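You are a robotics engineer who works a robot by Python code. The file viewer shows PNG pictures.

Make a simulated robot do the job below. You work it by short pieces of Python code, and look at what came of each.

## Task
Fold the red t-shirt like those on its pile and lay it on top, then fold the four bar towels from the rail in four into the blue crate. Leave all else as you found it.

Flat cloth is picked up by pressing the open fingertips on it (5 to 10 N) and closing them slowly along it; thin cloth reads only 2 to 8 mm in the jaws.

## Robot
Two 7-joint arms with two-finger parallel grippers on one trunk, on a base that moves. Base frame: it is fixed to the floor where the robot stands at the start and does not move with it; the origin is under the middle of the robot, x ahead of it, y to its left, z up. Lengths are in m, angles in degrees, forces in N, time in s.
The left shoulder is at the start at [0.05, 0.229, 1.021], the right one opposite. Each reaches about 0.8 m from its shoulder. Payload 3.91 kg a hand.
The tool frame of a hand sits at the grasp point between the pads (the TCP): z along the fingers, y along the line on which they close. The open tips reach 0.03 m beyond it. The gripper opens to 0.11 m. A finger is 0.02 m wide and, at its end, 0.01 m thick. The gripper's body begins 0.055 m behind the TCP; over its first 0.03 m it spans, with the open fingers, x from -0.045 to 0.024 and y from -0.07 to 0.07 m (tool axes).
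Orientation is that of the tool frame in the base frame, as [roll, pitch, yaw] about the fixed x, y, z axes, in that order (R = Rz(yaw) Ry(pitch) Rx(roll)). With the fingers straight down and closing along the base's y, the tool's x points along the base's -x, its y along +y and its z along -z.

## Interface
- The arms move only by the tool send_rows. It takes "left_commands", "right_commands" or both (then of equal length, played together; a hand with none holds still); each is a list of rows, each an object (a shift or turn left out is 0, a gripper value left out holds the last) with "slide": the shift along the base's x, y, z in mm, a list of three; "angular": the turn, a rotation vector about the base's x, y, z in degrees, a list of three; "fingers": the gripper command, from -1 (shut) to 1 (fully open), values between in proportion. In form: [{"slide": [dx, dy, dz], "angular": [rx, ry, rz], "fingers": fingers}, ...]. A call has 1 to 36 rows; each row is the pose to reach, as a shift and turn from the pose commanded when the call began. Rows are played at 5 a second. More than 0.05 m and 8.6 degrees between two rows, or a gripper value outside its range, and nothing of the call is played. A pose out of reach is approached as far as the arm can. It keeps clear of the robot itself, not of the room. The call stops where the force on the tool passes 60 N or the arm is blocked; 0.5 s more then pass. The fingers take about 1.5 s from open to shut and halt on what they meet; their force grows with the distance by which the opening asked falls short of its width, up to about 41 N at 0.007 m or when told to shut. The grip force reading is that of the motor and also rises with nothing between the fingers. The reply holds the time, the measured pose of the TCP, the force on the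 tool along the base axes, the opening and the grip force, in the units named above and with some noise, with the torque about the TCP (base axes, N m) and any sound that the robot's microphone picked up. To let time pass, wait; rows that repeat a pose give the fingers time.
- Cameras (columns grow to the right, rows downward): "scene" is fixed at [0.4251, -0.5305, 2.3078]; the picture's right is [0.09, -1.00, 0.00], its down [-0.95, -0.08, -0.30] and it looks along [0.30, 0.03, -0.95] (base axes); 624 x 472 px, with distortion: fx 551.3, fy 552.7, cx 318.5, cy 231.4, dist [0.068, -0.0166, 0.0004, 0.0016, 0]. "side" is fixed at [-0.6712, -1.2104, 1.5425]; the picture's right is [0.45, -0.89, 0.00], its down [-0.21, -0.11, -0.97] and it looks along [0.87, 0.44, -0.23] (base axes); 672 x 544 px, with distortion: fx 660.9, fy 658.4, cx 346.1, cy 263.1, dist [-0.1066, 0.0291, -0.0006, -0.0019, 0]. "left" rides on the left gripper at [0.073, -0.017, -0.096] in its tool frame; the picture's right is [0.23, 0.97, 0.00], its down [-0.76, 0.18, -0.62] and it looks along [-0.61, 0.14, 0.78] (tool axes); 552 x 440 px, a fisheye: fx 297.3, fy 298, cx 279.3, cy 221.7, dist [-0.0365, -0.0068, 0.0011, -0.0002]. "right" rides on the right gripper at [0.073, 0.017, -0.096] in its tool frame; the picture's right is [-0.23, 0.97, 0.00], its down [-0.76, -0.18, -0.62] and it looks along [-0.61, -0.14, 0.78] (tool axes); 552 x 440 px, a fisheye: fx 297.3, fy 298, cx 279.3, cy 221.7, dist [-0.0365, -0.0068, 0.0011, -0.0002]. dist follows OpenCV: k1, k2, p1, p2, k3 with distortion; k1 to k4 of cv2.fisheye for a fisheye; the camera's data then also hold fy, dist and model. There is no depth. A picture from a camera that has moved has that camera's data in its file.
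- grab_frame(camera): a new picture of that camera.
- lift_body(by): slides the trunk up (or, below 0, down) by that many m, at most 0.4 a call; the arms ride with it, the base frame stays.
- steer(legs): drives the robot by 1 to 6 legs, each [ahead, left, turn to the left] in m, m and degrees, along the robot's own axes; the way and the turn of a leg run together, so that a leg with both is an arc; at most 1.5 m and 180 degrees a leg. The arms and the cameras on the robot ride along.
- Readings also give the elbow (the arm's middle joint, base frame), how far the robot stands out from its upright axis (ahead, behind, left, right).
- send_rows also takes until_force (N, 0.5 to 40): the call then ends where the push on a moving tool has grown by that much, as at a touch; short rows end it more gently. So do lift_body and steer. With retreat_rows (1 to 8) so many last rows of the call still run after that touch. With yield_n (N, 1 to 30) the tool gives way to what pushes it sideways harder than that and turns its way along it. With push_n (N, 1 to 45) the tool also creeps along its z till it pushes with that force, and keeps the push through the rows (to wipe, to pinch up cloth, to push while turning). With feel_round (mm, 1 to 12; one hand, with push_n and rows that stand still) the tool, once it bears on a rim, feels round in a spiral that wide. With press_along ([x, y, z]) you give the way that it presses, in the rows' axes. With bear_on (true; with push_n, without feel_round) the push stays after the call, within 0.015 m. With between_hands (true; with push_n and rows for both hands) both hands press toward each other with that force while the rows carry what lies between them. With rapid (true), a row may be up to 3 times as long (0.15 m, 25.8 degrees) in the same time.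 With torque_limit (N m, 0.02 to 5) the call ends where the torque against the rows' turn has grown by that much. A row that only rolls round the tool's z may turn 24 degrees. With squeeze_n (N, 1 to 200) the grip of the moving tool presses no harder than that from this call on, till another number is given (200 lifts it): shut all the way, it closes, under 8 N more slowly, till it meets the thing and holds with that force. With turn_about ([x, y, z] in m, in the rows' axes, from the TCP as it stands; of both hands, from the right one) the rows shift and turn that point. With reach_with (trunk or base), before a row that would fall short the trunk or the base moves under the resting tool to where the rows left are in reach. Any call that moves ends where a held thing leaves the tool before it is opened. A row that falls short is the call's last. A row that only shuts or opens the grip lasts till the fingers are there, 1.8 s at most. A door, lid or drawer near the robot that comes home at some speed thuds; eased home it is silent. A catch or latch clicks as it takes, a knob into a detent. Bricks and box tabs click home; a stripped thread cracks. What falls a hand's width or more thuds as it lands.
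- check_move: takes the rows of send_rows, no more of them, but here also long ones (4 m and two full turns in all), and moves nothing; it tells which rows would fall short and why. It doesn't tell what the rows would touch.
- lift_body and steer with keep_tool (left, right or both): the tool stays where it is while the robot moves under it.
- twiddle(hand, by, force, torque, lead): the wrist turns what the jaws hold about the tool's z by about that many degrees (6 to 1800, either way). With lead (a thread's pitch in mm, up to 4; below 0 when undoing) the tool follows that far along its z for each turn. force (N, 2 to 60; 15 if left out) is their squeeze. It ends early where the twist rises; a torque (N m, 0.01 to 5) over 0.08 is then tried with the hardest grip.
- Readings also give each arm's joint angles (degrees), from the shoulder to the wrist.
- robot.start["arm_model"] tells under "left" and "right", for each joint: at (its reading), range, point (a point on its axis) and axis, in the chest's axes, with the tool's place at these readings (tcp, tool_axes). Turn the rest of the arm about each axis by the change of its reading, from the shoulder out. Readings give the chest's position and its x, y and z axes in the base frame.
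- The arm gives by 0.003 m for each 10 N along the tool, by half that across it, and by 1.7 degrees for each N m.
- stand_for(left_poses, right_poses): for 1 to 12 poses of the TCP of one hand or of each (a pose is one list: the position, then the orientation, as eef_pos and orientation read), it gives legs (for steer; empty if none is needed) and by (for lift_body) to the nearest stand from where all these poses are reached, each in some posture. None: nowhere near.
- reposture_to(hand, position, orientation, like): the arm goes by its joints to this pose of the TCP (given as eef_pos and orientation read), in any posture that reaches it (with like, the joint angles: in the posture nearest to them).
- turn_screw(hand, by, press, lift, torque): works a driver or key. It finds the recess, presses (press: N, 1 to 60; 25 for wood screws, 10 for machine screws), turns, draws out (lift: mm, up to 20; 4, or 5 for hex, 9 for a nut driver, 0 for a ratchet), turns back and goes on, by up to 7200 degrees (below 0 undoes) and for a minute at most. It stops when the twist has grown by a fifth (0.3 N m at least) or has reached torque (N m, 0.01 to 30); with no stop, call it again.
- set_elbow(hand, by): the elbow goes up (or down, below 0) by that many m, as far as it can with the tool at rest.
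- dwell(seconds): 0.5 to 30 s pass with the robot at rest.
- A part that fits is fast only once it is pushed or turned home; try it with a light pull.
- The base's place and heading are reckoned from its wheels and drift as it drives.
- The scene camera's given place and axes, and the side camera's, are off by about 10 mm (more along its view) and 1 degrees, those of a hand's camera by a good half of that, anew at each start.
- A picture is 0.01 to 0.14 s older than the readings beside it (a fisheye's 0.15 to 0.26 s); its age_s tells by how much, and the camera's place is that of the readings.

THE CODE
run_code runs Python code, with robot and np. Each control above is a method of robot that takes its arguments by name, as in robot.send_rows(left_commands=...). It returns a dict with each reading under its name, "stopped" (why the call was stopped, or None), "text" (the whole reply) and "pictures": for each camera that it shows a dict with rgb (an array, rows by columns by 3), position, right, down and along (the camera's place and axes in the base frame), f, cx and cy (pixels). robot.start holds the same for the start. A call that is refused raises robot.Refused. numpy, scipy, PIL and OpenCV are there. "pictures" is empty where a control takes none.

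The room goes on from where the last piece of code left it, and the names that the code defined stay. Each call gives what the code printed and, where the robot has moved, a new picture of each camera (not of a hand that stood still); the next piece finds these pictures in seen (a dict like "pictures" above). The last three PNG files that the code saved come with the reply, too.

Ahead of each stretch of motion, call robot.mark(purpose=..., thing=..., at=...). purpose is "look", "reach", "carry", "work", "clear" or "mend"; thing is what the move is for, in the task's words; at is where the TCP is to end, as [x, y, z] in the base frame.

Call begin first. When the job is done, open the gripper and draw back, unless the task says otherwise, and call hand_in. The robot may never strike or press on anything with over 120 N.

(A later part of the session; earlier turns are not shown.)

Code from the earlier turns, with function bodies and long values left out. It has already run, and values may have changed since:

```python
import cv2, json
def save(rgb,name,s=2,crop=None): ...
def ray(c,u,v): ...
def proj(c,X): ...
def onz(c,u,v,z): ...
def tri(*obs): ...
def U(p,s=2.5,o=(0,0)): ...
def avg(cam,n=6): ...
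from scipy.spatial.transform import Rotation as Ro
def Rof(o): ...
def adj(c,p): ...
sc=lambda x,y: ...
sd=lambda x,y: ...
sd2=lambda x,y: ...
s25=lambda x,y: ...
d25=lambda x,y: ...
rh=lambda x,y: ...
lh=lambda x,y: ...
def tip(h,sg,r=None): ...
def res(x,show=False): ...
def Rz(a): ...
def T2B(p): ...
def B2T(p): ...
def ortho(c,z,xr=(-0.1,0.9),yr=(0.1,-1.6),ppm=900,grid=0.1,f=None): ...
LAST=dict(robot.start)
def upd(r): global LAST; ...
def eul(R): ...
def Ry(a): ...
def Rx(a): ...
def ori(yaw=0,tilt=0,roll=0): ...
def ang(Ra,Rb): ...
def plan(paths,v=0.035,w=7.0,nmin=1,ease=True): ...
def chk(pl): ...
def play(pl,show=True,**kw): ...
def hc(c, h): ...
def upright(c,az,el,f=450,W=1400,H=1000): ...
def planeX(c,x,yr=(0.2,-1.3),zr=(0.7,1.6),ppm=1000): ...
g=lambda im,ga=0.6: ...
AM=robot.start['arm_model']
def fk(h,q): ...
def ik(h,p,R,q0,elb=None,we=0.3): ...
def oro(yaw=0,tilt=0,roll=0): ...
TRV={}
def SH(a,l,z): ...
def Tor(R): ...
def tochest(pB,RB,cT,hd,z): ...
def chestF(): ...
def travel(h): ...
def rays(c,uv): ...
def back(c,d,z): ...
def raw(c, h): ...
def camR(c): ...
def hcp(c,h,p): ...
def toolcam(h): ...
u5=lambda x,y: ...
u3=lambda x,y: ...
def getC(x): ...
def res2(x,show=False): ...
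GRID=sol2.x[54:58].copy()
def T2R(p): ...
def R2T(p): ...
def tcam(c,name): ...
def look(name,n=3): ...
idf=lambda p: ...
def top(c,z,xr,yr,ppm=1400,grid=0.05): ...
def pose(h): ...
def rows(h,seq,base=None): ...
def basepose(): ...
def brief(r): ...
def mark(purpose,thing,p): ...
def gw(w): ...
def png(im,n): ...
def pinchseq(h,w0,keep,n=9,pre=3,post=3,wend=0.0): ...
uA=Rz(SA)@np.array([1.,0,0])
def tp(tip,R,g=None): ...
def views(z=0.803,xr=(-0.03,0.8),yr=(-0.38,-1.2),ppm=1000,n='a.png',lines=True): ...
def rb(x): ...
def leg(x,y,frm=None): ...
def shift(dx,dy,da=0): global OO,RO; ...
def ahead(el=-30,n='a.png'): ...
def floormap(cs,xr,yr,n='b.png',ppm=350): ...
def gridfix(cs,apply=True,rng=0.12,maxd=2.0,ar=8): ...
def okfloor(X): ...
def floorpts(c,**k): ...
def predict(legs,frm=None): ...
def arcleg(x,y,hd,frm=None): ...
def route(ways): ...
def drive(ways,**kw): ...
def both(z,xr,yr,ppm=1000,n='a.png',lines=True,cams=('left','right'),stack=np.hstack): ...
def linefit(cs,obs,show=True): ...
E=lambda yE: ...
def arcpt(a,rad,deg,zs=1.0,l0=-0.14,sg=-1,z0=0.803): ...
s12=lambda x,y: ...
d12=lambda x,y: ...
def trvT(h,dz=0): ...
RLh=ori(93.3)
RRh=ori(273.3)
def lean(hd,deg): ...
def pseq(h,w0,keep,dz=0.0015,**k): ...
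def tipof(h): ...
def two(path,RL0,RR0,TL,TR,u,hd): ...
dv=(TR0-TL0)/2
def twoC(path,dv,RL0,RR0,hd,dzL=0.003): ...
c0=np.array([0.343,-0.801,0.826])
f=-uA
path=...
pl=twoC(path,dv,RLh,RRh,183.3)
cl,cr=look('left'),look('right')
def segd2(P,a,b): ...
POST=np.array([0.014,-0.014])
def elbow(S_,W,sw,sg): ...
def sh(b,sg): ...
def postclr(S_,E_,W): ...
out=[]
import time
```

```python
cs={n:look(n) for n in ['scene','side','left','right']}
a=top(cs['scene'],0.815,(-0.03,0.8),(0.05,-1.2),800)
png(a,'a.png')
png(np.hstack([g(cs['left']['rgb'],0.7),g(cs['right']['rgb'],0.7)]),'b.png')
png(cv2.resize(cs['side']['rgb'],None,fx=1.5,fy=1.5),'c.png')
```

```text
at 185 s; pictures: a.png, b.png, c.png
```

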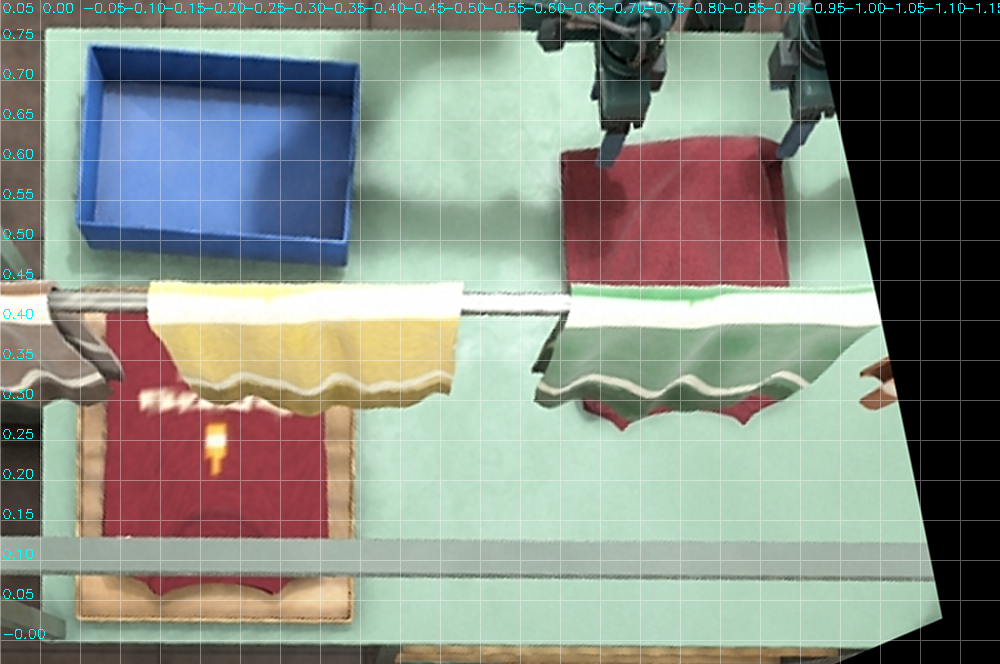

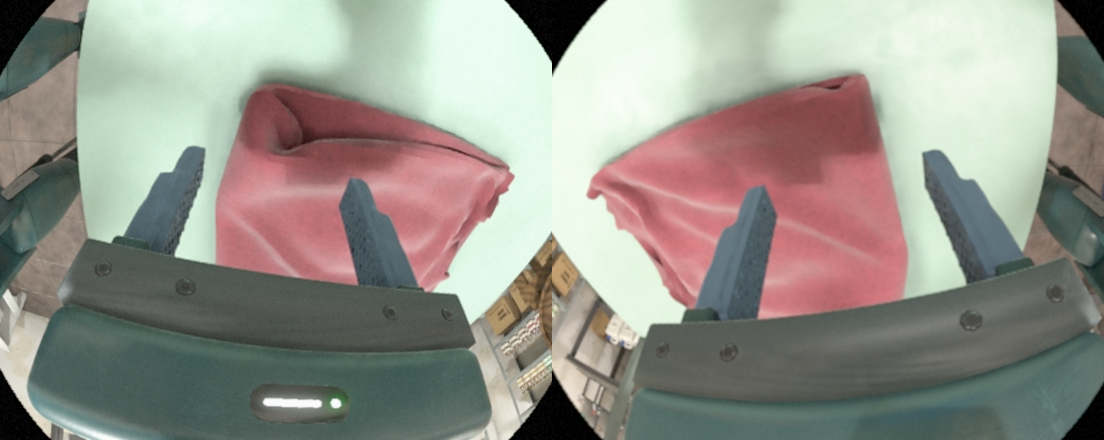

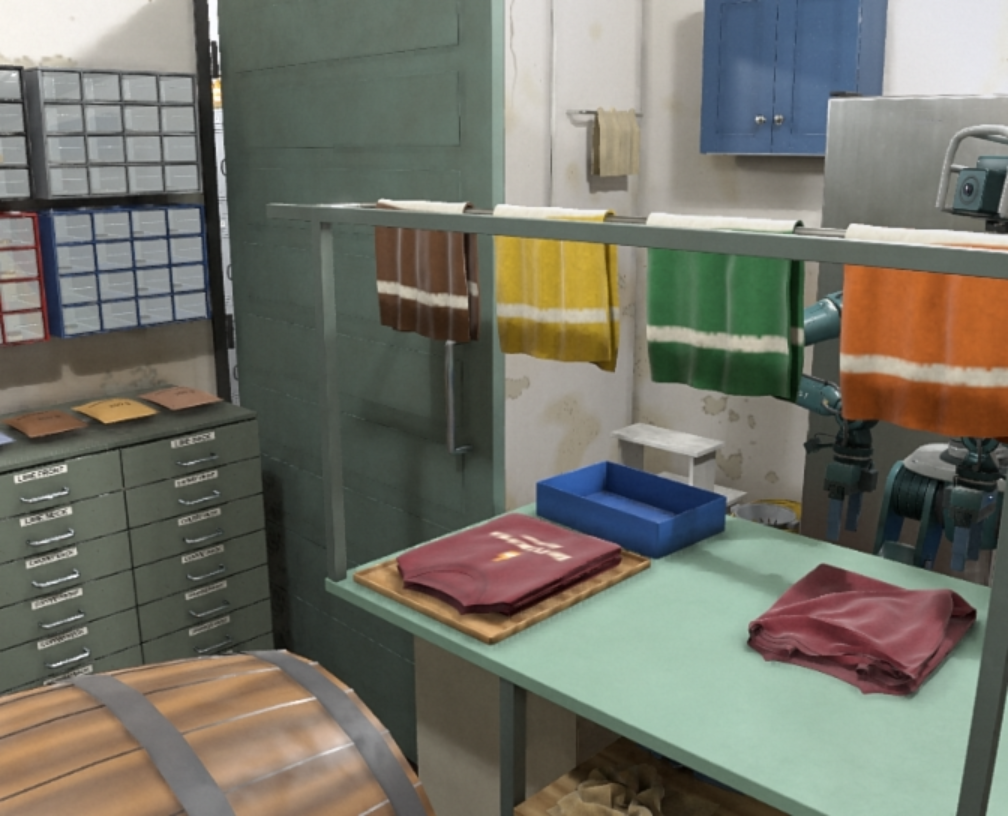

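```python
a=top(cs['right'],0.812,(0.45,0.70),(-0.62,-0.82),2500)
b=top(cs['left'],0.812,(0.45,0.70),(-0.76,-0.96),2500)
png(np.hstack([g(a,.8),g(b,.8)]),'a.png')
print(tipof('left'),tipof('right'),POST)
print(np.array(AM['left']['range']))
print(TRV)
print(LAST['text'])
```

```text
[ 0.6052 -0.8933  0.8988] [ 0.5953 -0.6856  0.895 ] [ 0.014 -0.014]
[[ -66.  170.]
 [ -23.  147.]
 [-147.  147.]
 [   2.  144.]
 [-164.  164.]
 [-115.  115.]
 [-172.  172.]]
{'left': (array([ 0.284 ,  0.2   , -0.3656]), array([[-0.8192,  0.    ,  0.5736],
       [ 0.    ,  1.    ,  0.    ],
       [-0.5736,  0.    , -0.8192]]), array([-36.0309,   5.8579,  -9.7584, 140.0628,  -7.8399, -69.281 ,  11.4984])), 'right': (array([ 0.284 , -0.2   , -0.3656]), array([[-0.8192,  0.    ,  0.5736],
       [ 0.    ,  1.    ,  0.    ],
       [-0.5736,  0.    , -0.8192]]), array([-36.0166,   5.8326,  -9.7686, 140.0647,  -7.8581, -69.2868,  11.4971]))}
t: 184.8
left_eef_pos: [0.8778, -1.1023, 0.9286]
left_orientation: [173.6, 0.0, -95.5]
left_ft_force: [0.1, -0.2, -0.1]
left_moment: [0.03, 0.01, -0.01]
left_gripper_width: 0.0747
left_finger_force: 0.0
left_joint angles: [71.3, 32.2, -95.8, 114.4, 62.5, -82.0, -5.0]
left_elbow: [0.9189, -1.4009, 1.1629]
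right_eef_pos: [0.8988, -0.8954, 0.9248]
right_orientation: [-174.0, -0.1, 84.6]
right_ft_force: [0.1, 0.3, -0.3]
right_moment: [-0.06, 0.0, 0.02]
right_gripper_width: 0.0747
right_finger_force: 0.1
right_joint angles: [69.9, 39.7, -95.0, 117.4, 61.9, -80.7, -8.9]
right_elbow: [1.014, -0.6171, 1.165]
left joints allow a turn about the tool's z of: [180.0, -210.0]
right joints allow a turn about the tool's z of: [210.0, -170.0]
trunk travel left (down, up): [-0.472, 0.031]
robot x, y, heading: [1.2611, -1.0519, 174.9]
stands out: [0.43, 0.3, 0.44, 0.48]
chest position: [1.2607, -1.0534, 1.2525]
chest axes: [[-0.9958, 0.0918, 0.0], [-0.0918, -0.9958, 0.0001], [0.0, 0.0001, 1.0]]
stops so far: 1
at 185 s; pictures: a.png
```

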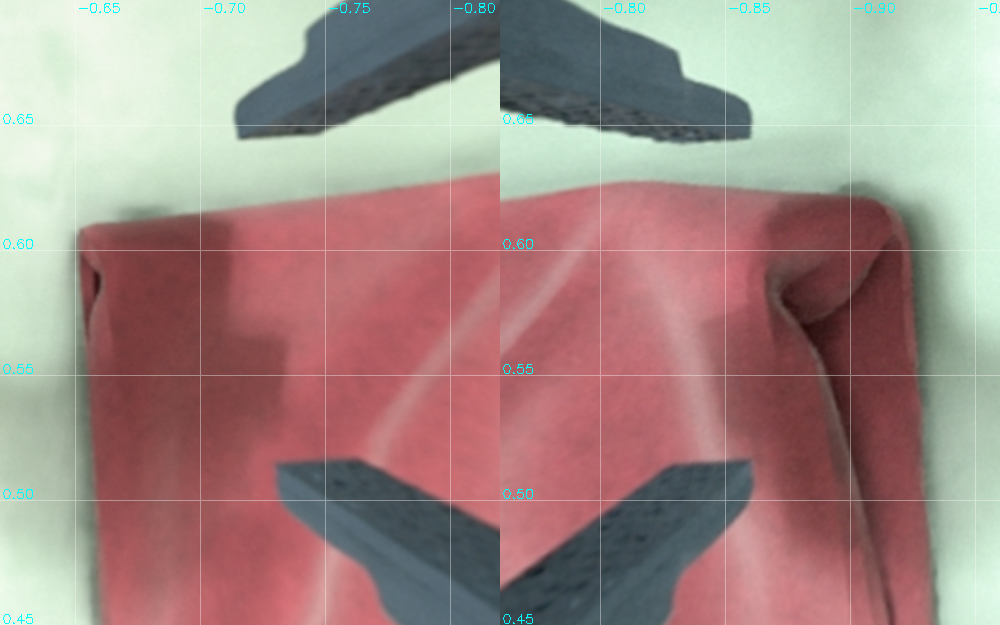

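```python
RL=lean(183.3,7)@RLh; RR=lean(183.3,7)@RRh
tl=np.array([0.6095,-0.863,0.818]); tr=np.array([0.5995,-0.692,0.815])
mark('reach','red t-shirt, fold end',tr+[0,0,0.03])
pl=plan({'left':[tp(tl+[0,-0.002,0.035],RL,gw(0.052)),tp(tl,RL,gw(0.052))],'right':[tp(tr+[0,0,0.035],RR,gw(0.052)),tp(tr,RR,gw(0.052))]},v=0.017)
print(len(pl['left']))
r=play(pl)
print(tipof('left'),tipof('right'))
```

```text
6
t=186.5 stop=None
 l T[ 0.6123 -0.8631  0.8473] rpyT[173.2  -0.3 -86.3] F[-0.  -0.4  1.2] w=0.0516 gf=0.0 elbT[ 0.69 -1.14  1.12] q[63, 24, -100, 104, 53, -76, -3]
 r T[ 0.6026 -0.6917  0.8446] rpyT[-173.1    0.2   93.6] F[-0.2  0.8  0.2] w=0.0516 gf=0.1 elbT[ 0.68 -0.41  1.12] q[62, 36, -99, 109, 52, -73, -9]
 baseT [   0.98    -0.788 -176.694    1.252] out [0.42, 0.3, 0.4, 0.46]
 left joints allow a turn about the tool's z of: [190.0, -220.0] | right joints allow a turn about the tool's z of: [240.0, -190.0] | stops so far: 1
[ 0.6088 -0.8635  0.8175] [ 0.5991 -0.692   0.8148]
at 186 s; pictures: scene, right, left, side
```

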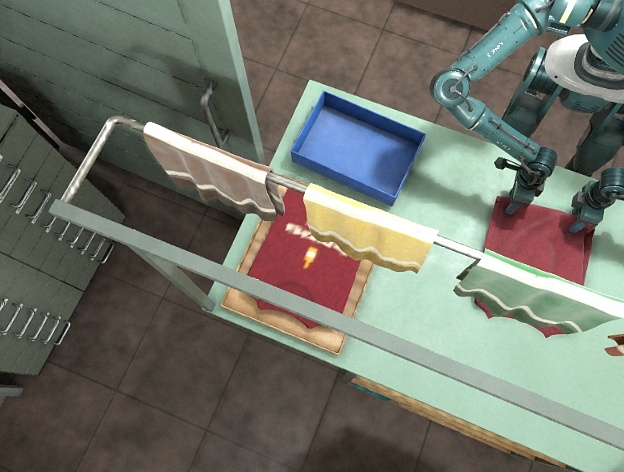

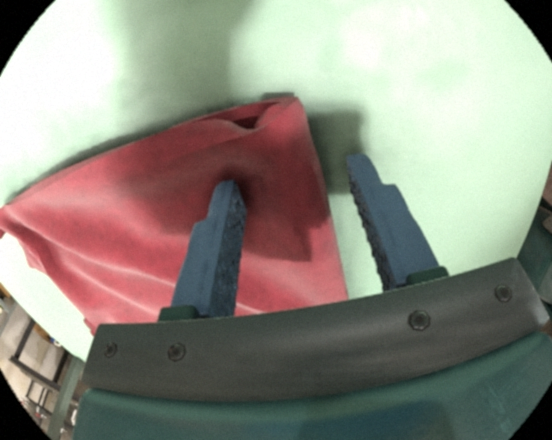

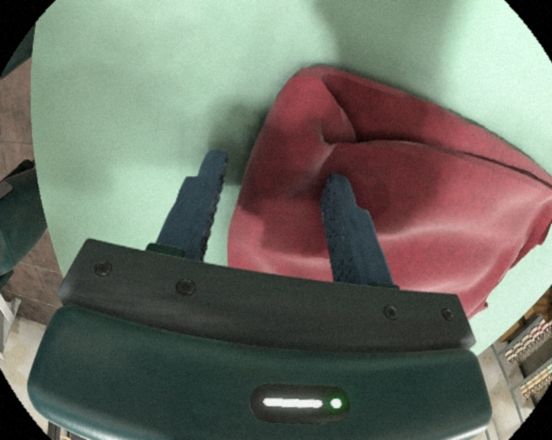

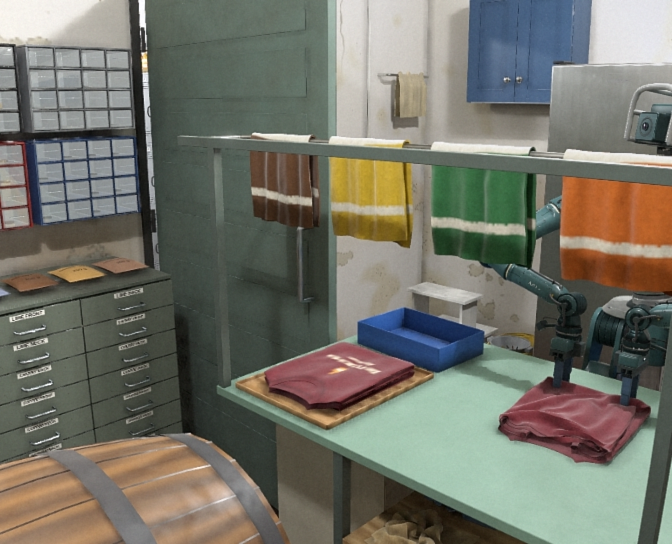

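```python
k=Rz(183.3)@np.array([1,0,0.])
pl={h:pinchseq(h,0.052,k,n=9,pre=5,post=3) for h in ['left','right']}
r=play(pl,push_n=8)
print(tipof('left'),tipof('right'))
```

```text
t=194.9 stop=None
 l T[ 0.5893 -0.8637  0.8426] rpyT[173.3   0.5 -86.6] F[2.2 1.2 6.8] w=0.0075 gf=18.7 elbT[ 0.69 -1.14  1.12] q[63, 24, -99, 98, 55, -74, -8]
 r T[ 0.5784 -0.6947  0.8367] rpyT[-173.     0.6   93.4] F[ 2.9 -1.   8. ] w=0.0081 gf=20.5 elbT[ 0.67 -0.42  1.12] q[61, 34, -98, 103, 53, -71, -13]
 baseT [   0.981   -0.788 -176.694    1.252] out [0.44, 0.3, 0.4, 0.45]
 left joints allow a turn about the tool's z of: [180.0, -230.0] | right joints allow a turn about the tool's z of: [240.0, -180.0] | stops so far: 1
[ 0.5858 -0.8636  0.8128] [ 0.5748 -0.6953  0.8069]
at 195 s; pictures: scene, right, left, side
```

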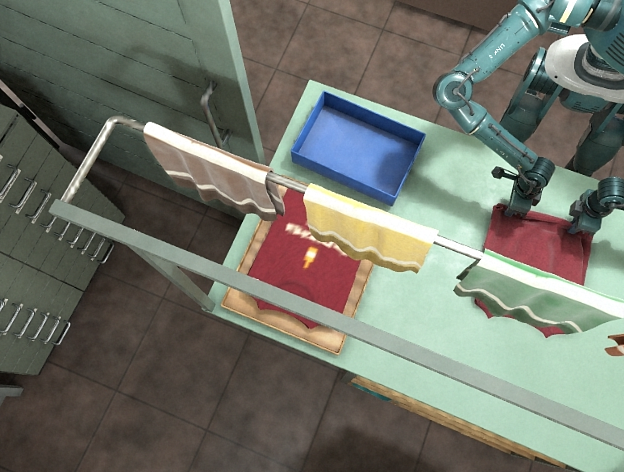

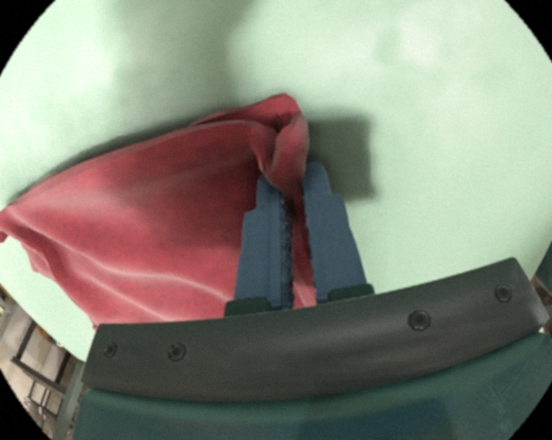

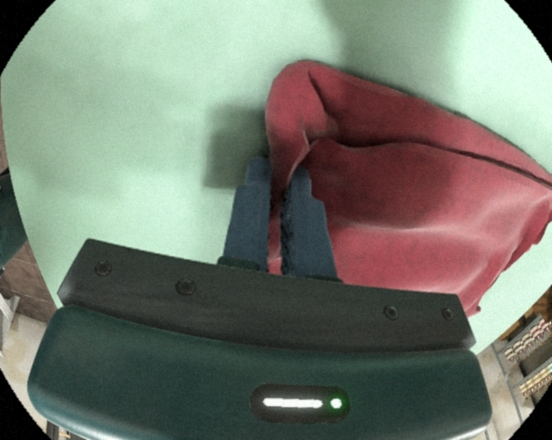

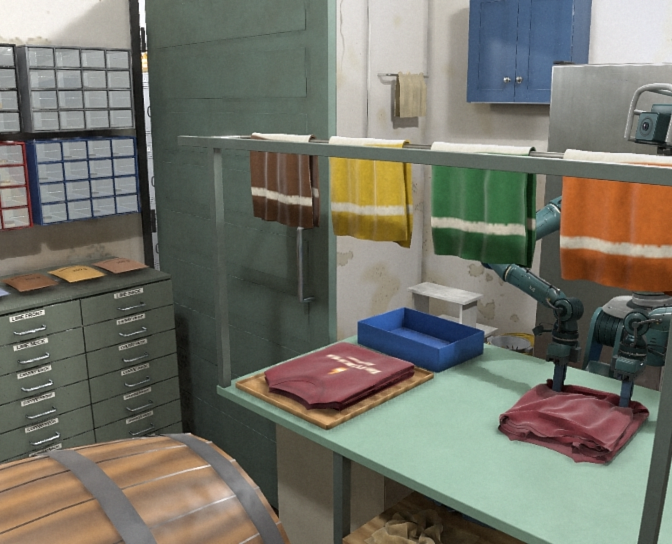

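```python
def swivel(S_,E_,W,sg):
    n=(W-S_)/np.linalg.norm(W-S_); dn=np.array([0,0,-1.]); dn=dn-n*(dn@n); dn/=np.linalg.norm(dn); out=sg*np.cross(dn,n)*-1
    e=E_-S_; return np.degrees(np.arctan2(e@out,e@dn))
def RH(h,hd,ln,roll=0):
    # roll>0: wrist goes toward the hand pair's right (-y at heading 0)
    R=lean(hd,ln)@ori(hd+(-90 if h=='left' else 90))
    ax=lean(hd,ln)@Rz(hd)@np.array([1,0,0.])
    return Ro.from_rotvec(ax*np.radians(roll)).as_matrix()@R
print(ang(RH('left',183.3,7),RL),ang(RH('right',183.3,7),RR), RH('left',0,45,15)[:,2])
def post(h,b,tip,R,sw,q0=None):
    sg=1 if h=='left' else -1
    p=tip-0.03*R[:,2]; W=p-0.19*R[:,2]; S_=sh(b,sg); E_=elbow(S_,W,sw,sg)
    if E_ is None: return None
    c=np.array([b[0],b[1],b[3]]); Rb=Rz(b[2])
    best=None
    for q in ([q0] if q0 is not None else [np.array([10,10,-20,100,a,-50,c7]) for a in (-30,40) for c7 in (-90,0,90)]):
        s=ik(h,Rb.T@(p-c),Rb.T@R,np.array(q,float),Rb.T@(E_-c),we=3)
        e=s[1]*100+s[2]/5+np.linalg.norm(s[3][3]-Rb.T@(E_-c))*10
        if best is None or e<best[0]-0.02: best=(e,s)
    q,ep,er,pts=best[1]; P_=pts@Rb.T+c
    return q,ep,er,P_,np.linalg.norm(W-S_)
b=(0,0,0,1.25)
for a_,z_,ln in [(0.48,1.15,72),(0.46,1.15,72),(0.45,1.05,65),(0.42,1.0,55),(0.45,1.15,60)]:
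  for sw in (0,20,40):
    for h,sg in (('left',1),):
        s=post(h,b,np.array([a_,sg*0.085,z_]),RH(h,0,ln),sw)
        print(a_,z_,ln,sw,h,None if s is None else (s[0].round(),round(s[1],4),round(s[2],1),s[3][3].round(2),round(s[4],3)))
```

```text
0.0 0.0 [ 0.683   0.2588 -0.683 ]
0.48 1.15 72 0 left (array([ 14.,  -9., -32., 136., -31., -85., -76.]), np.float64(0.0), np.float64(0.0), array([0.14, 0.17, 0.96]), np.float64(0.266))
0.48 1.15 72 20 left (array([ 25.,   6., -40., 136., -25., -94., -59.]), np.float64(0.0), np.float64(0.0), array([0.2 , 0.25, 0.98]), np.float64(0.266))
0.48 1.15 72 40 left (array([  38.,   18.,  -51.,  136.,  -16., -101.,  -41.]), np.float64(0.0), np.float64(0.0), array([0.24, 0.31, 1.02]), np.float64(0.266))
0.46 1.15 72 0 left (array([ 12.,  -9., -35., 139., -34., -87., -75.]), np.float64(0.0), np.float64(0.0), array([0.13, 0.17, 0.96]), np.float64(0.249))
0.46 1.15 72 20 left (array([ 24.,   6., -42., 139., -27., -97., -59.]), np.float64(0.0), np.float64(0.0), array([0.19, 0.25, 0.97]), np.float64(0.249))
0.46 1.15 72 40 left (array([  38.,   18.,  -53.,  139.,  -18., -104.,  -41.]), np.float64(0.0), np.float64(0.0), array([0.24, 0.31, 1.02]), np.float64(0.249))
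0.45 1.05 65 0 left (array([  1.,  -1., -36., 135., -33., -78., -66.]), np.float64(0.0), np.float64(0.0), array([0.07, 0.21, 0.94]), np.float64(0.269))
0.45 1.05 65 20 left (array([ 13.,  13., -45., 135., -28., -88., -49.]), np.float64(0.0), np.float64(0.0), array([0.13, 0.29, 0.96]), np.float64(0.269))
0.45 1.05 65 40 left (array([ 28.,  25., -59., 135., -20., -95., -32.]), np.float64(0.0), np.float64(0.0), array([0.19, 0.34, 1.  ]), np.float64(0.269))
0.42 1.0 55 0 left (array([ -3.,   2., -37., 135., -30., -84., -63.]), np.float64(0.0), np.float64(0.0), array([0.05, 0.23, 0.94]), np.float64(0.268))
0.42 1.0 55 20 left (array([ 10.,  15., -47., 135., -23., -93., -47.]), np.float64(0.0), np.float64(0.0), array([0.11, 0.3 , 0.95]), np.float64(0.268))
0.42 1.0 55 40 left (array([ 25.,  26., -61., 135., -14., -99., -29.]), np.float64(0.0), np.float64(0.0), array([0.18, 0.35, 1.  ]), np.float64(0.268))
0.45 1.15 60 0 left (array([  21.,  -14.,  -32.,  138.,  -31., -106.,  -80.]), np.float64(0.0), np.float64(0.0), array([0.17, 0.14, 0.98]), np.float64(0.254))
0.45 1.15 60 20 left (array([  30.,   -1.,  -37.,  138.,  -20., -113.,  -65.]), np.float64(0.0), np.float64(0.0), array([0.22, 0.21, 0.99]), np.float64(0.254))
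0.45 1.15 60 40 left (array([  30.,   -0.,  -38.,  138.,  -19., -113.,  -64.]), np.float64(0.0003), np.float64(0.1), array([0.22, 0.21, 0.99]), np.float64(0.254))
at 195 s; pictures: none, as the robot has not moved
```

```python
def pair(path,hd,half=0.0855,dzL=0.003):
    """path: (centre tip, lean, grip[, rollL, rollR])"""
    n=Rz(hd)@np.array([0,1,0.]); L=[];Rr=[]
    for w in path:
        c=np.array(w[0],float); rl,rr=(w[3],w[4]) if len(w)>3 else (0,0)
        L.append(tp(c+n*half+[0,0,dzL],RH('left',hd,w[1],rl),w[2])); Rr.append(tp(c-n*half,RH('right',hd,w[1],rr),w[2]))
    return {'left':L,'right':Rr}
c0=(tipof('left')+tipof('right'))/2; print(c0,np.linalg.norm(tipof('left')-tipof('right')))
u=Rz(183.3)@np.array([1,0,0.]); c0[2]=0
path=[(c0+u*0.004+[0,0,0.845],10,None),(c0+u*0.03+[0,0,0.95],30,None),(c0+u*0.06+[0,0,1.07],55,None),(c0+u*0.08+[0,0,1.155],72,None)]
pl=plan(pair(path,183.3),v=0.025,w=5)
print(len(pl['left'])); t=chk(pl); print(t)
if 'short' not in t or 'no row' in t.lower() or 'none' in t.lower():
    mark('carry','red t-shirt',path[-1][0]); r=play(pl)
```

```text
[ 0.5803 -0.7795  0.8099] 0.16884504759883281
16
every row is in reach
t=198.6 stop=None
 l T[ 0.5327 -0.8687  1.1638] rpyT[107.8   0.  -86.3] F[ 0.2  0.  -1.9] w=0.0066 gf=14.6 elbT[ 0.66 -1.15  1.26] q[92, 26, -98, 132, 16, -104, 12]
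 r T[ 0.5229 -0.6957  1.1606] rpyT[-108.3   -0.3   93.2] F[ 2.8 -0.9 -3.4] w=0.0075 gf=17.8 elbT[ 0.66 -0.39  1.23] q[85, 41, -93, 139, 12, -98, 4]
 baseT [   0.98    -0.788 -176.694    1.252] out [0.48, 0.3, 0.4, 0.48]
 left joints allow a turn about the tool's z of: [250.0, -230.0] | right joints allow a turn about the tool's z of: [240.0, -230.0] | stops so far: 1
at 199 s; pictures: scene, right, left, side
```

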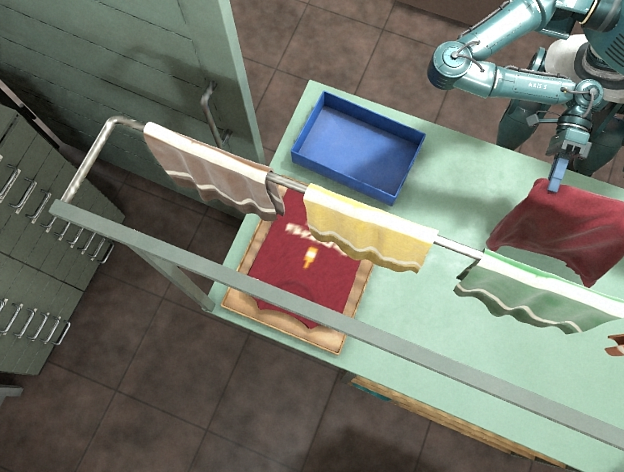

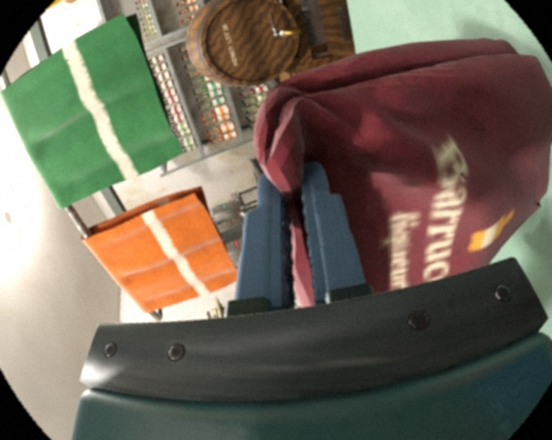

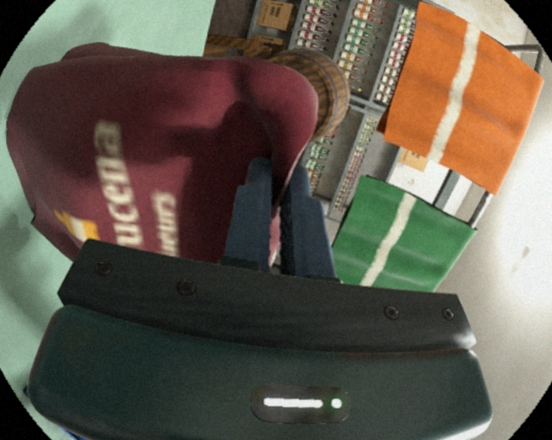

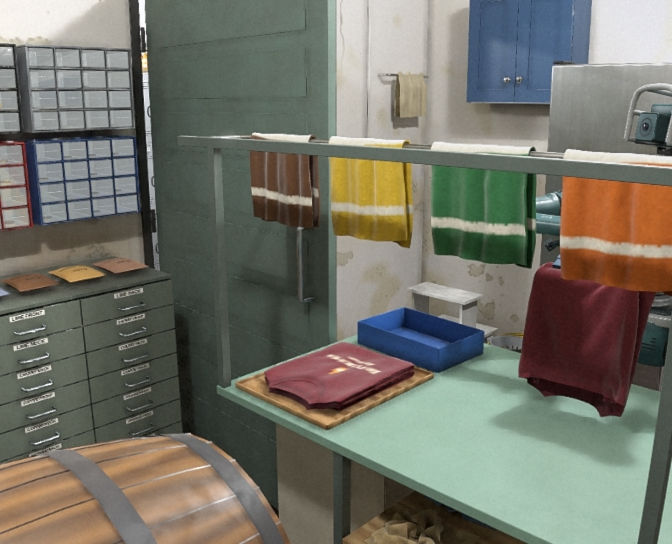

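```python
mark('carry','red t-shirt',pose('left')[0])
r=upd(robot.set_elbow(hand='left',by=-0.295)); brief(r)
r=upd(robot.set_elbow(hand='right',by=-0.26)); brief(r)
```

```text
t=201.8 stop=None
 l T[ 0.5317 -0.869   1.1636] rpyT[107.9   0.1 -86.2] F[ 0.7 -0.1 -2.2] w=0.0066 gf=15.4 elbT[ 0.81 -1.    0.97] q[23, -4, -41, 132, -32, -92, -63]
 r T[ 0.5227 -0.696   1.1604] rpyT[-108.4   -0.3   93.2] F[ 2.6 -0.6 -3.1] w=0.0075 gf=17.7 elbT[ 0.66 -0.39  1.23] q[85, 41, -93, 139, 12, -98, 4]
 baseT [   0.98    -0.788 -176.689    1.251] out [0.48, 0.3, 0.3, 0.48]
 stops so far: 1
t=204.4 stop=None
 l T[ 0.5318 -0.8684  1.1634] rpyT[107.9   0.1 -86.2] F[ 0.4 -0.2 -1.5] w=0.0066 gf=14.9 elbT[ 0.81 -1.    0.97] q[23, -3, -41, 132, -32, -92, -63]
 r T[ 0.523  -0.6957  1.1604] rpyT[-108.4   -0.4   93.2] F[ 2.4 -0.3 -3.2] w=0.0075 gf=17.9 elbT[ 0.79 -0.54  0.97] q[22, 8, -33, 140, -20, -92, -64]
 baseT [   0.98    -0.787 -176.694    1.251] out [0.48, 0.3, 0.3, 0.33]
 stops so far: 1
at 205 s; pictures: scene, side
```

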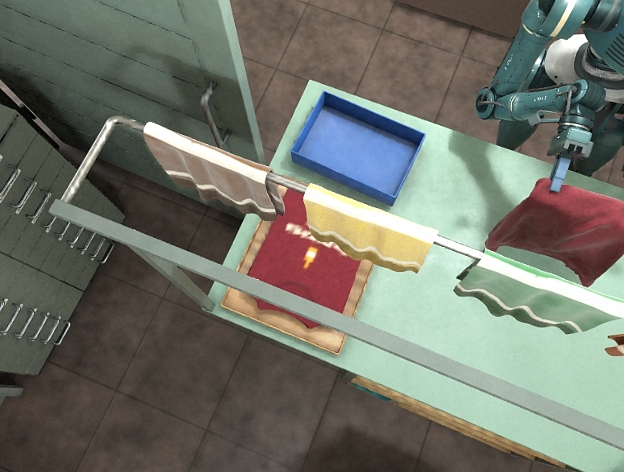

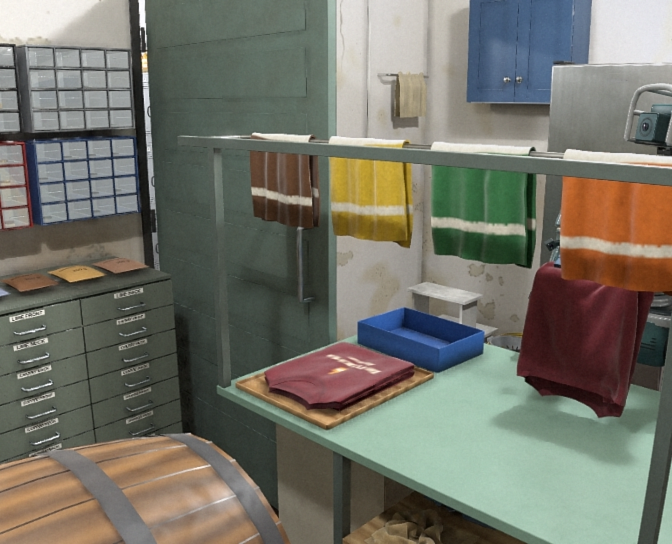

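```python
cs={n:look(n) for n in ['scene','side','left','right']}
save(cs['side']['rgb'],'a.png',4,(490,240,672,440)) if False else None
png(cv2.resize(g(cs['side']['rgb'][240:440,490:672],0.6),None,fx=4,fy=4,interpolation=cv2.INTER_CUBIC),'a.png')
png(np.hstack([g(cs['left']['rgb'],0.7),g(cs['right']['rgb'],0.7)]),'b.png')
def onx(c,u_,v_,x):
    o,d=ray(c,u_,v_); return o+d*(x-o[0])/d[0]
for uv in [(543,396),(602,416),(520,374),(624,412),(537,272)]: print(uv,onx(cs['side'],*uv,0.49).round(3))
print(tipof('left'),tipof('right'))
try: gridfix([cs['left'],cs['right']],apply=False)
except Exception as e: print(e)
```

```text
(543, 396) [ 0.49  -0.698  0.82 ]
(602, 416) [ 0.49  -0.854  0.815]
(520, 374) [ 0.49  -0.629  0.861]
(624, 412) [ 0.49  -0.905  0.842]
(537, 272) [ 0.49  -0.655  1.138]
[ 0.5033 -0.8703  1.1542] [ 0.4945 -0.6972  1.1509]
gridfix dx,dy,da [-0.0234  0.0087 -8.5334] tilts [ 0.15  0.14 -0.12 -0.04] support 79 44 inl 63 of 264
at 205 s; pictures: a.png, b.png
```

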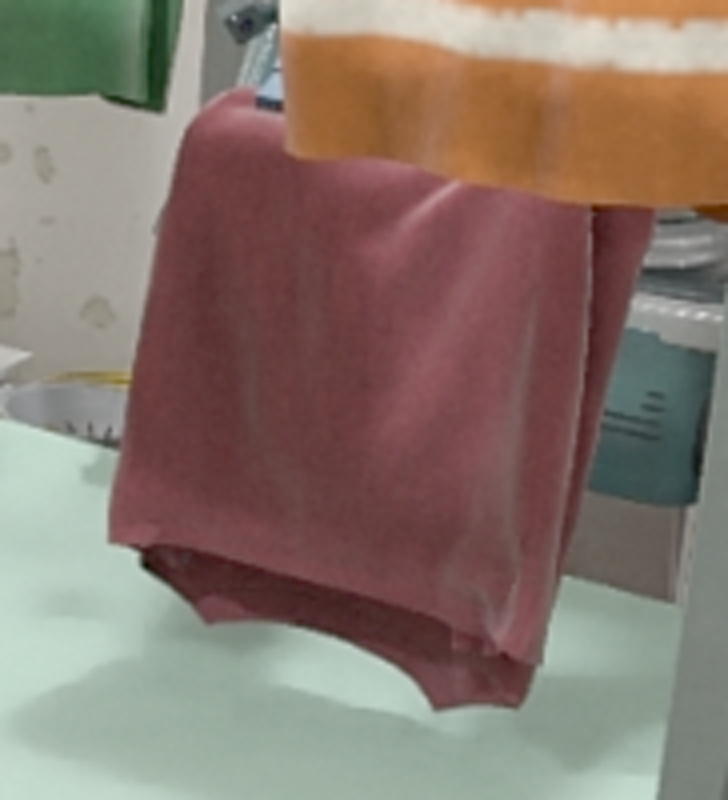

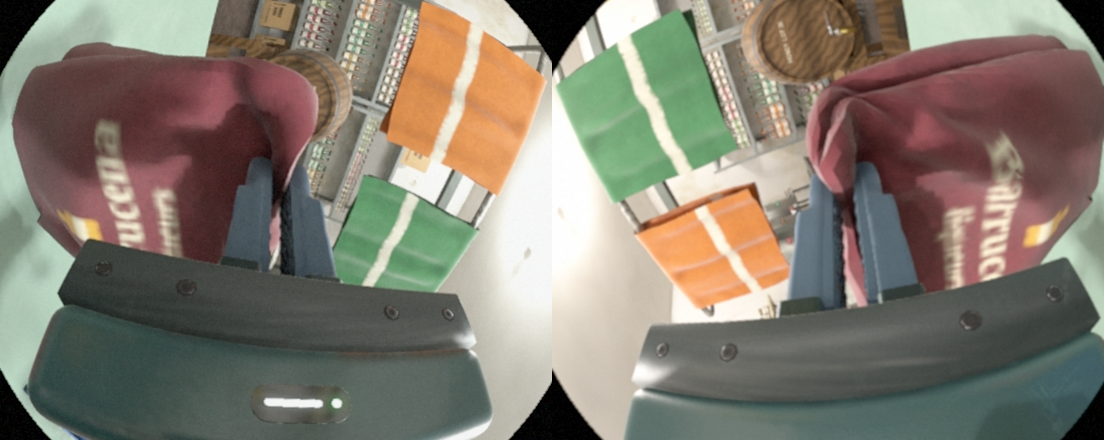

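```python
mark('carry','red t-shirt',[0.05,-0.224,1.19])
r=drive([(1.15,-1.08,182),(1.08,-1.40,180.5),(0.76,-1.565,180),(-0.55,-1.565,180)])
```

```text
[[-0.157, 0.3, -1.306], [0.077, 0.318, -1.5], [0.321, 0.164, -0.5], [1.31, 0.0, 0.0]]
odo vs commanded [ 0.035  0.035 -1.161]
t=219.6 stop=None
 l T[-1.0351 -1.6639  1.1636] rpyT[107.8   0.2 -88.3] F[ 0.7  0.  -1.6] w=0.0066 gf=15.2 elbT[-0.76 -1.8   0.97] q[23, -3, -41, 132, -32, -92, -63]
 r T[-1.0379 -1.4907  1.1605] rpyT[-108.3   -0.4   91. ] F[ 2.8 -0.3 -3.3] w=0.0075 gf=18.1 elbT[-0.77 -1.34  0.97] q[22, 8, -33, 139, -20, -92, -63]
 baseT [  -0.585   -1.6   -178.839    1.252] out [0.48, 0.3, 0.3, 0.33]
 stops so far: 1
at 220 s; pictures: scene, right, left, side
```

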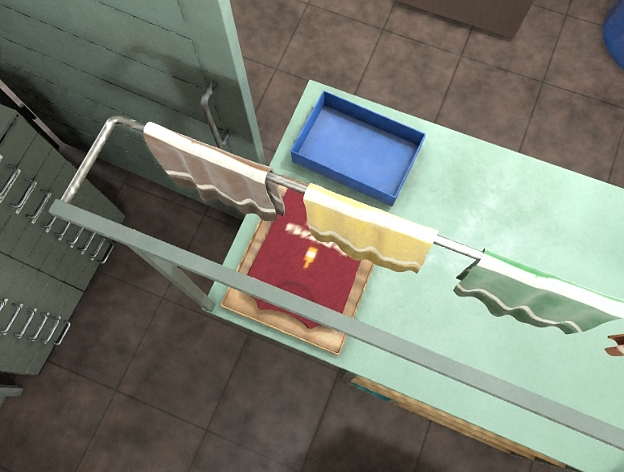

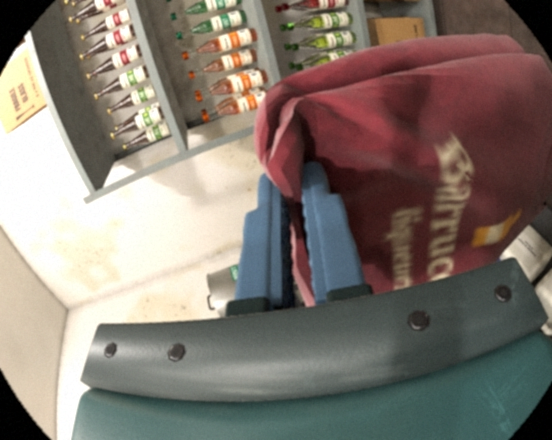

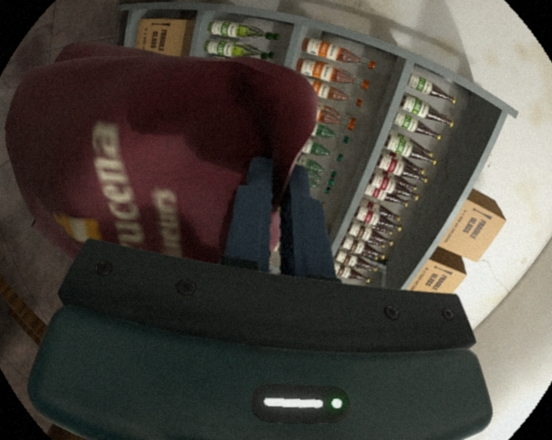

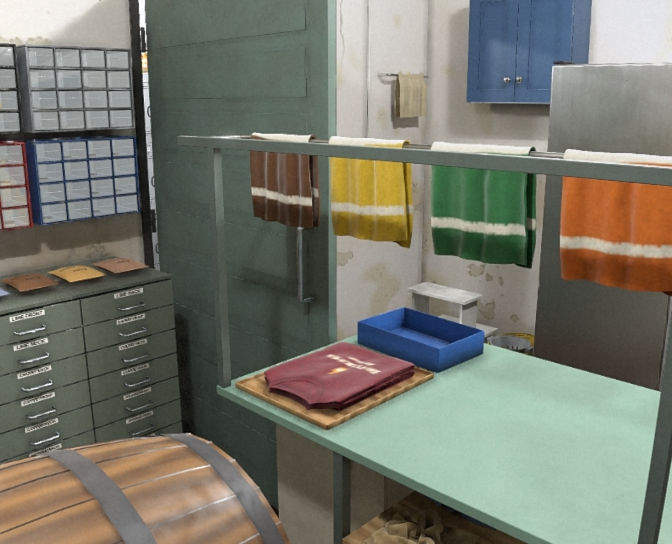

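```python
cL,cR=look('left',6),look('right',6)
png(np.hstack([g(cL['rgb'],0.55),g(cR['rgb'],0.55)]),'b.png')
print(GRID)
try: gridfix([cL,cR],apply=False,rng=0.08,ar=4)
except Exception as e: print(e)
```

```text
[ 0.0419 -0.0161 -0.3826  0.3985]
gridfix dx,dy,da [ 0.0507  0.0115 -0.8618] tilts [-0.77 -0.24  0.   -0.02] support 191 114 inl 276 of 531
at 221 s; pictures: b.png
```

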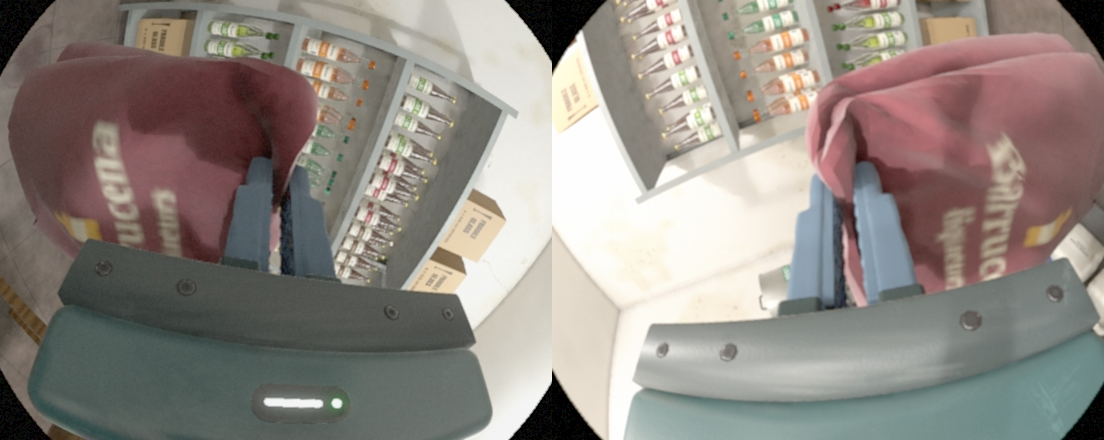

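```python
shift(0.042,0.022,-1.0); print(np.round(basepose(),3))
cL,cR=look('left',6),look('right',6)
floormap([cL,cR],(-2.4,-0.4),(-0.4,-2.4),'a.png',ppm=280)
# shelf's left-top front corner in both
print(tri([(cL,(516,113)),(cR,(87,199))]) if False else '')
for uv in [(118,6),(125,40)]: print(onz(cL,*uv,0))
for uv in [(437,33)]: print(onz(cR,*uv,0))
def onx(c,u_,v_,x):
    o,d=ray(c,u_,v_); return o+d*(x-o[0])/d[0]
for uv in [(516,113),(412,56),(300,22),(200,8),(120,6)]: print(uv,onx(cL,*uv,-1.95).round(3))
for uv in [(87,199),(185,148)]: print(uv,onx(cR,*uv,-1.95).round(3))
```

```text
[  -0.543   -1.578 -179.839    1.252]
[-1.9761 -1.7405  0.    ]
[-2.0689 -1.5444  0.    ]
[-1.9939 -1.5014  0.    ]
(516, 113) [-1.95  -1.769  1.772]
(412, 56) [-1.95  -1.757  1.318]
(300, 22) [-1.95  -1.741  0.919]
(200, 8) [-1.95  -1.732  0.513]
(120, 6) [-1.95  -1.739  0.044]
(87, 199) [-1.95  -1.743  1.728]
(185, 148) [-1.95  -1.724  1.28 ]
at 221 s; pictures: a.png
```

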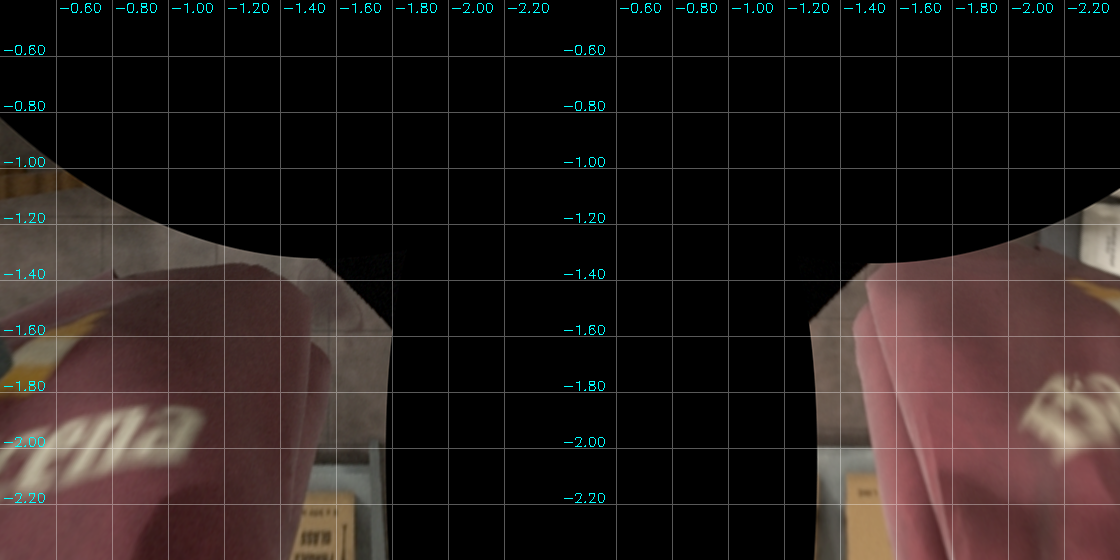

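```python
def boxd(p,b): return np.hypot(max(b[0]-p[0],0,p[0]-b[1]),max(b[2]-p[1],0,p[1]-b[3]))
OBS={'barrel':(-1.125,-0.495,-0.88,-0.46),'shelfB':(-9,-1.94,-9,9),'counter':(-9,9,-9,-1.98),'drawers':(-9,9,0.70,9),'postL':(0,0.028,-0.028,0),'postR':(0,0.028,-1.135,-1.105)}
BODY=[((0,0),0.305),((0.05,0.229),0.09),((0.05,-0.229),0.09),((0.19,-0.265),0.065),((0.17,0.22),0.065),((0.37,0.16),0.03),((0.37,-0.16),0.03),((0.50,0.12),0.03),((0.50,-0.12),0.03)]
def clear(ways,body=BODY,obs=OBS,frm=None):
    f=(frm or basepose())[:3]
    for w in ways:
        L=arcleg(*w,frm=f); best={}
        for s in np.linspace(0,1,25):
            x,y,hd=predict([[L[0]*s,L[1]*s,L[2]*s]],f)
            for i,(o,r_) in enumerate(body):
                p=np.array([x,y])+Rz(hd)[:2,:2]@o
                for k_,b_ in obs.items():
                    d=boxd(p,b_)-r_
                    if d<best.get(k_,(9,))[0]: best[k_]=(round(d,3),i)
        print(w,np.round(L,2),{k_:(float(v[0]),v[1]) for k_,v in best.items() if v[0]<0.2}); f=w
ways=[(-1.10,-1.56,170),(-1.54,-1.17,86),(-1.545,-0.45,90),(-1.13,-0.03,0),(-0.70,-0.04,0)]
clear(ways)
```

```text
(-1.1, -1.56, 170) [  0.56   0.03 -10.16] {'counter': (0.081, 1)}
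(-1.54, -1.17, 86) [  0.63   0.12 -84.  ] {'barrel': (0.117, 3), 'shelfB': (0.085, 1), 'counter': (0.113, 1)}
(-1.545, -0.45, 90) [0.72 0.03 4.  ] {'barrel': (0.072, 3), 'shelfB': (0.076, 1)}
(-1.13, -0.03, 0) [  0.66   0.   -90.  ] {'barrel': (0.1, 3), 'shelfB': (0.076, 1)}
(-0.7, -0.04, 0) [ 0.43 -0.01  0.  ] {'barrel': (0.09, 3), 'postL': (0.185, 7)}
at 221 s; pictures: none, as the robot has not moved
```

```python
r=drive(ways)
```

```text
[[0.558, 0.03, -10.161], [0.633, 0.117, -84.0], [0.72, 0.03, 4.0], [0.656, 0.004, -90.0], [0.43, -0.01, 0.0]]
odo vs commanded [0.042 0.005 1.28 ]
t=237.2 stop=None
 l T[-0.2483  0.0147  1.1639] rpyT[107.8   0.2  90.5] F[-0.7  0.3 -2. ] w=0.0063 gf=13.1 elbT[-0.52  0.16  0.97] q[23, -3, -41, 132, -32, -92, -63]
 r T[-0.249  -0.1583  1.1606] rpyT[-108.1   -0.4  -90.1] F[-2.5  0.7 -3. ] w=0.0075 gf=17.2 elbT[-0.52 -0.3   0.97] q[22, 8, -33, 140, -21, -92, -63]
 baseT [-0.7   -0.04  -0.     1.252] out [0.48, 0.3, 0.3, 0.33]
 stops so far: 1 | cut short: leg 2, 4
at 238 s; pictures: scene, right, left, side
```

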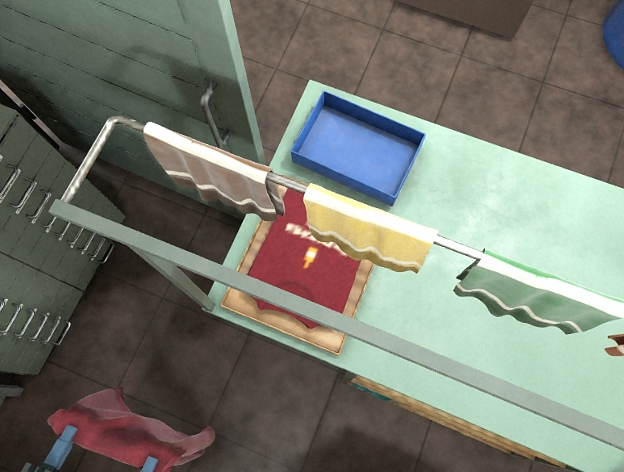

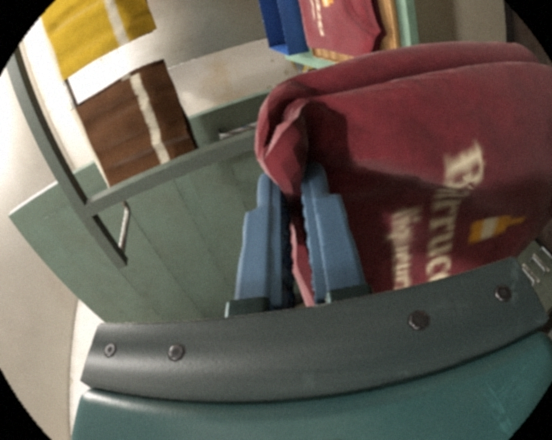

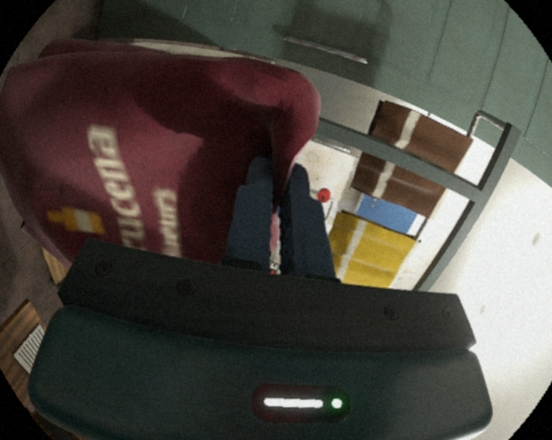

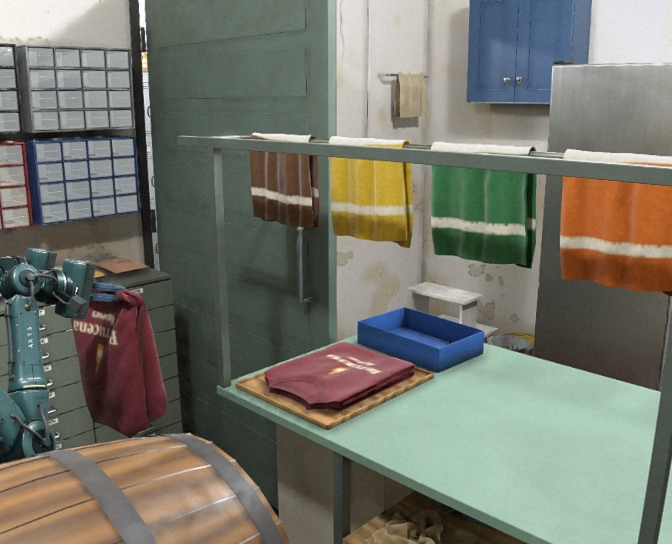

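```python
time.sleep(2)
cs={n:look(n,4) for n in ['scene','side','left','right']}
def overlay(c,pts,crop,scale=4,ga=0.7):
    x0,y0,x1,y1=crop
    im=cv2.resize(g(c['rgb'][y0:y1,x0:x1],ga),None,fx=scale,fy=scale,interpolation=cv2.INTER_CUBIC)
    for p in pts:
        u_,v_=proj(c,np.array(p,float)); cv2.circle(im,(int((u_-x0+.5)*scale),int((v_-y0+.5)*scale)),3,(255,255,0),-1)
    return im
def fingerpts(h):
    p,R=pose(h); w=LAST[h+'_gripper_width']
    return [p+R@np.array([sx*0.01,sy*(w/2+0.01),0.03]) for sx in (-1,1) for sy in (-1,1)]+[p+R@np.array([0.073,-0.017 if h=='left' else 0.017,-0.096])]
P_=fingerpts('left')+fingerpts('right')
png(overlay(cs['scene'],P_,(10,360,250,472),4),'a.png')
png(overlay(cs['side'],P_,(0,230,200,450),4),'b.png')
png(np.hstack([g(cs['left']['rgb'],0.6),g(cs['right']['rgb'],0.6)]),'c.png')
print([np.round(proj(cs['scene'],p),1) for p in P_])
```

```text
Traceback (most recent call last):
  File "code70", line 14, in <module>
    png(overlay(cs['scene'],P_,(10,360,250,472),4),'a.png')
        ~~~~~~~^^^^^^^^^^^^^^^^^^^^^^^^^^^^^^^^^^^
  File "code70", line 8, in overlay
    u_,v_=proj(c,np.array(p,float)); cv2.circle(im,(int((u_-x0+.5)*scale),int((v_-y0+.5)*scale)),3,(255,255,0),-1)
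    ^^^^^
ValueError: not enough values to unpack (expected 2, got 1)
at 248 s; pictures: none, as the robot has not moved
```

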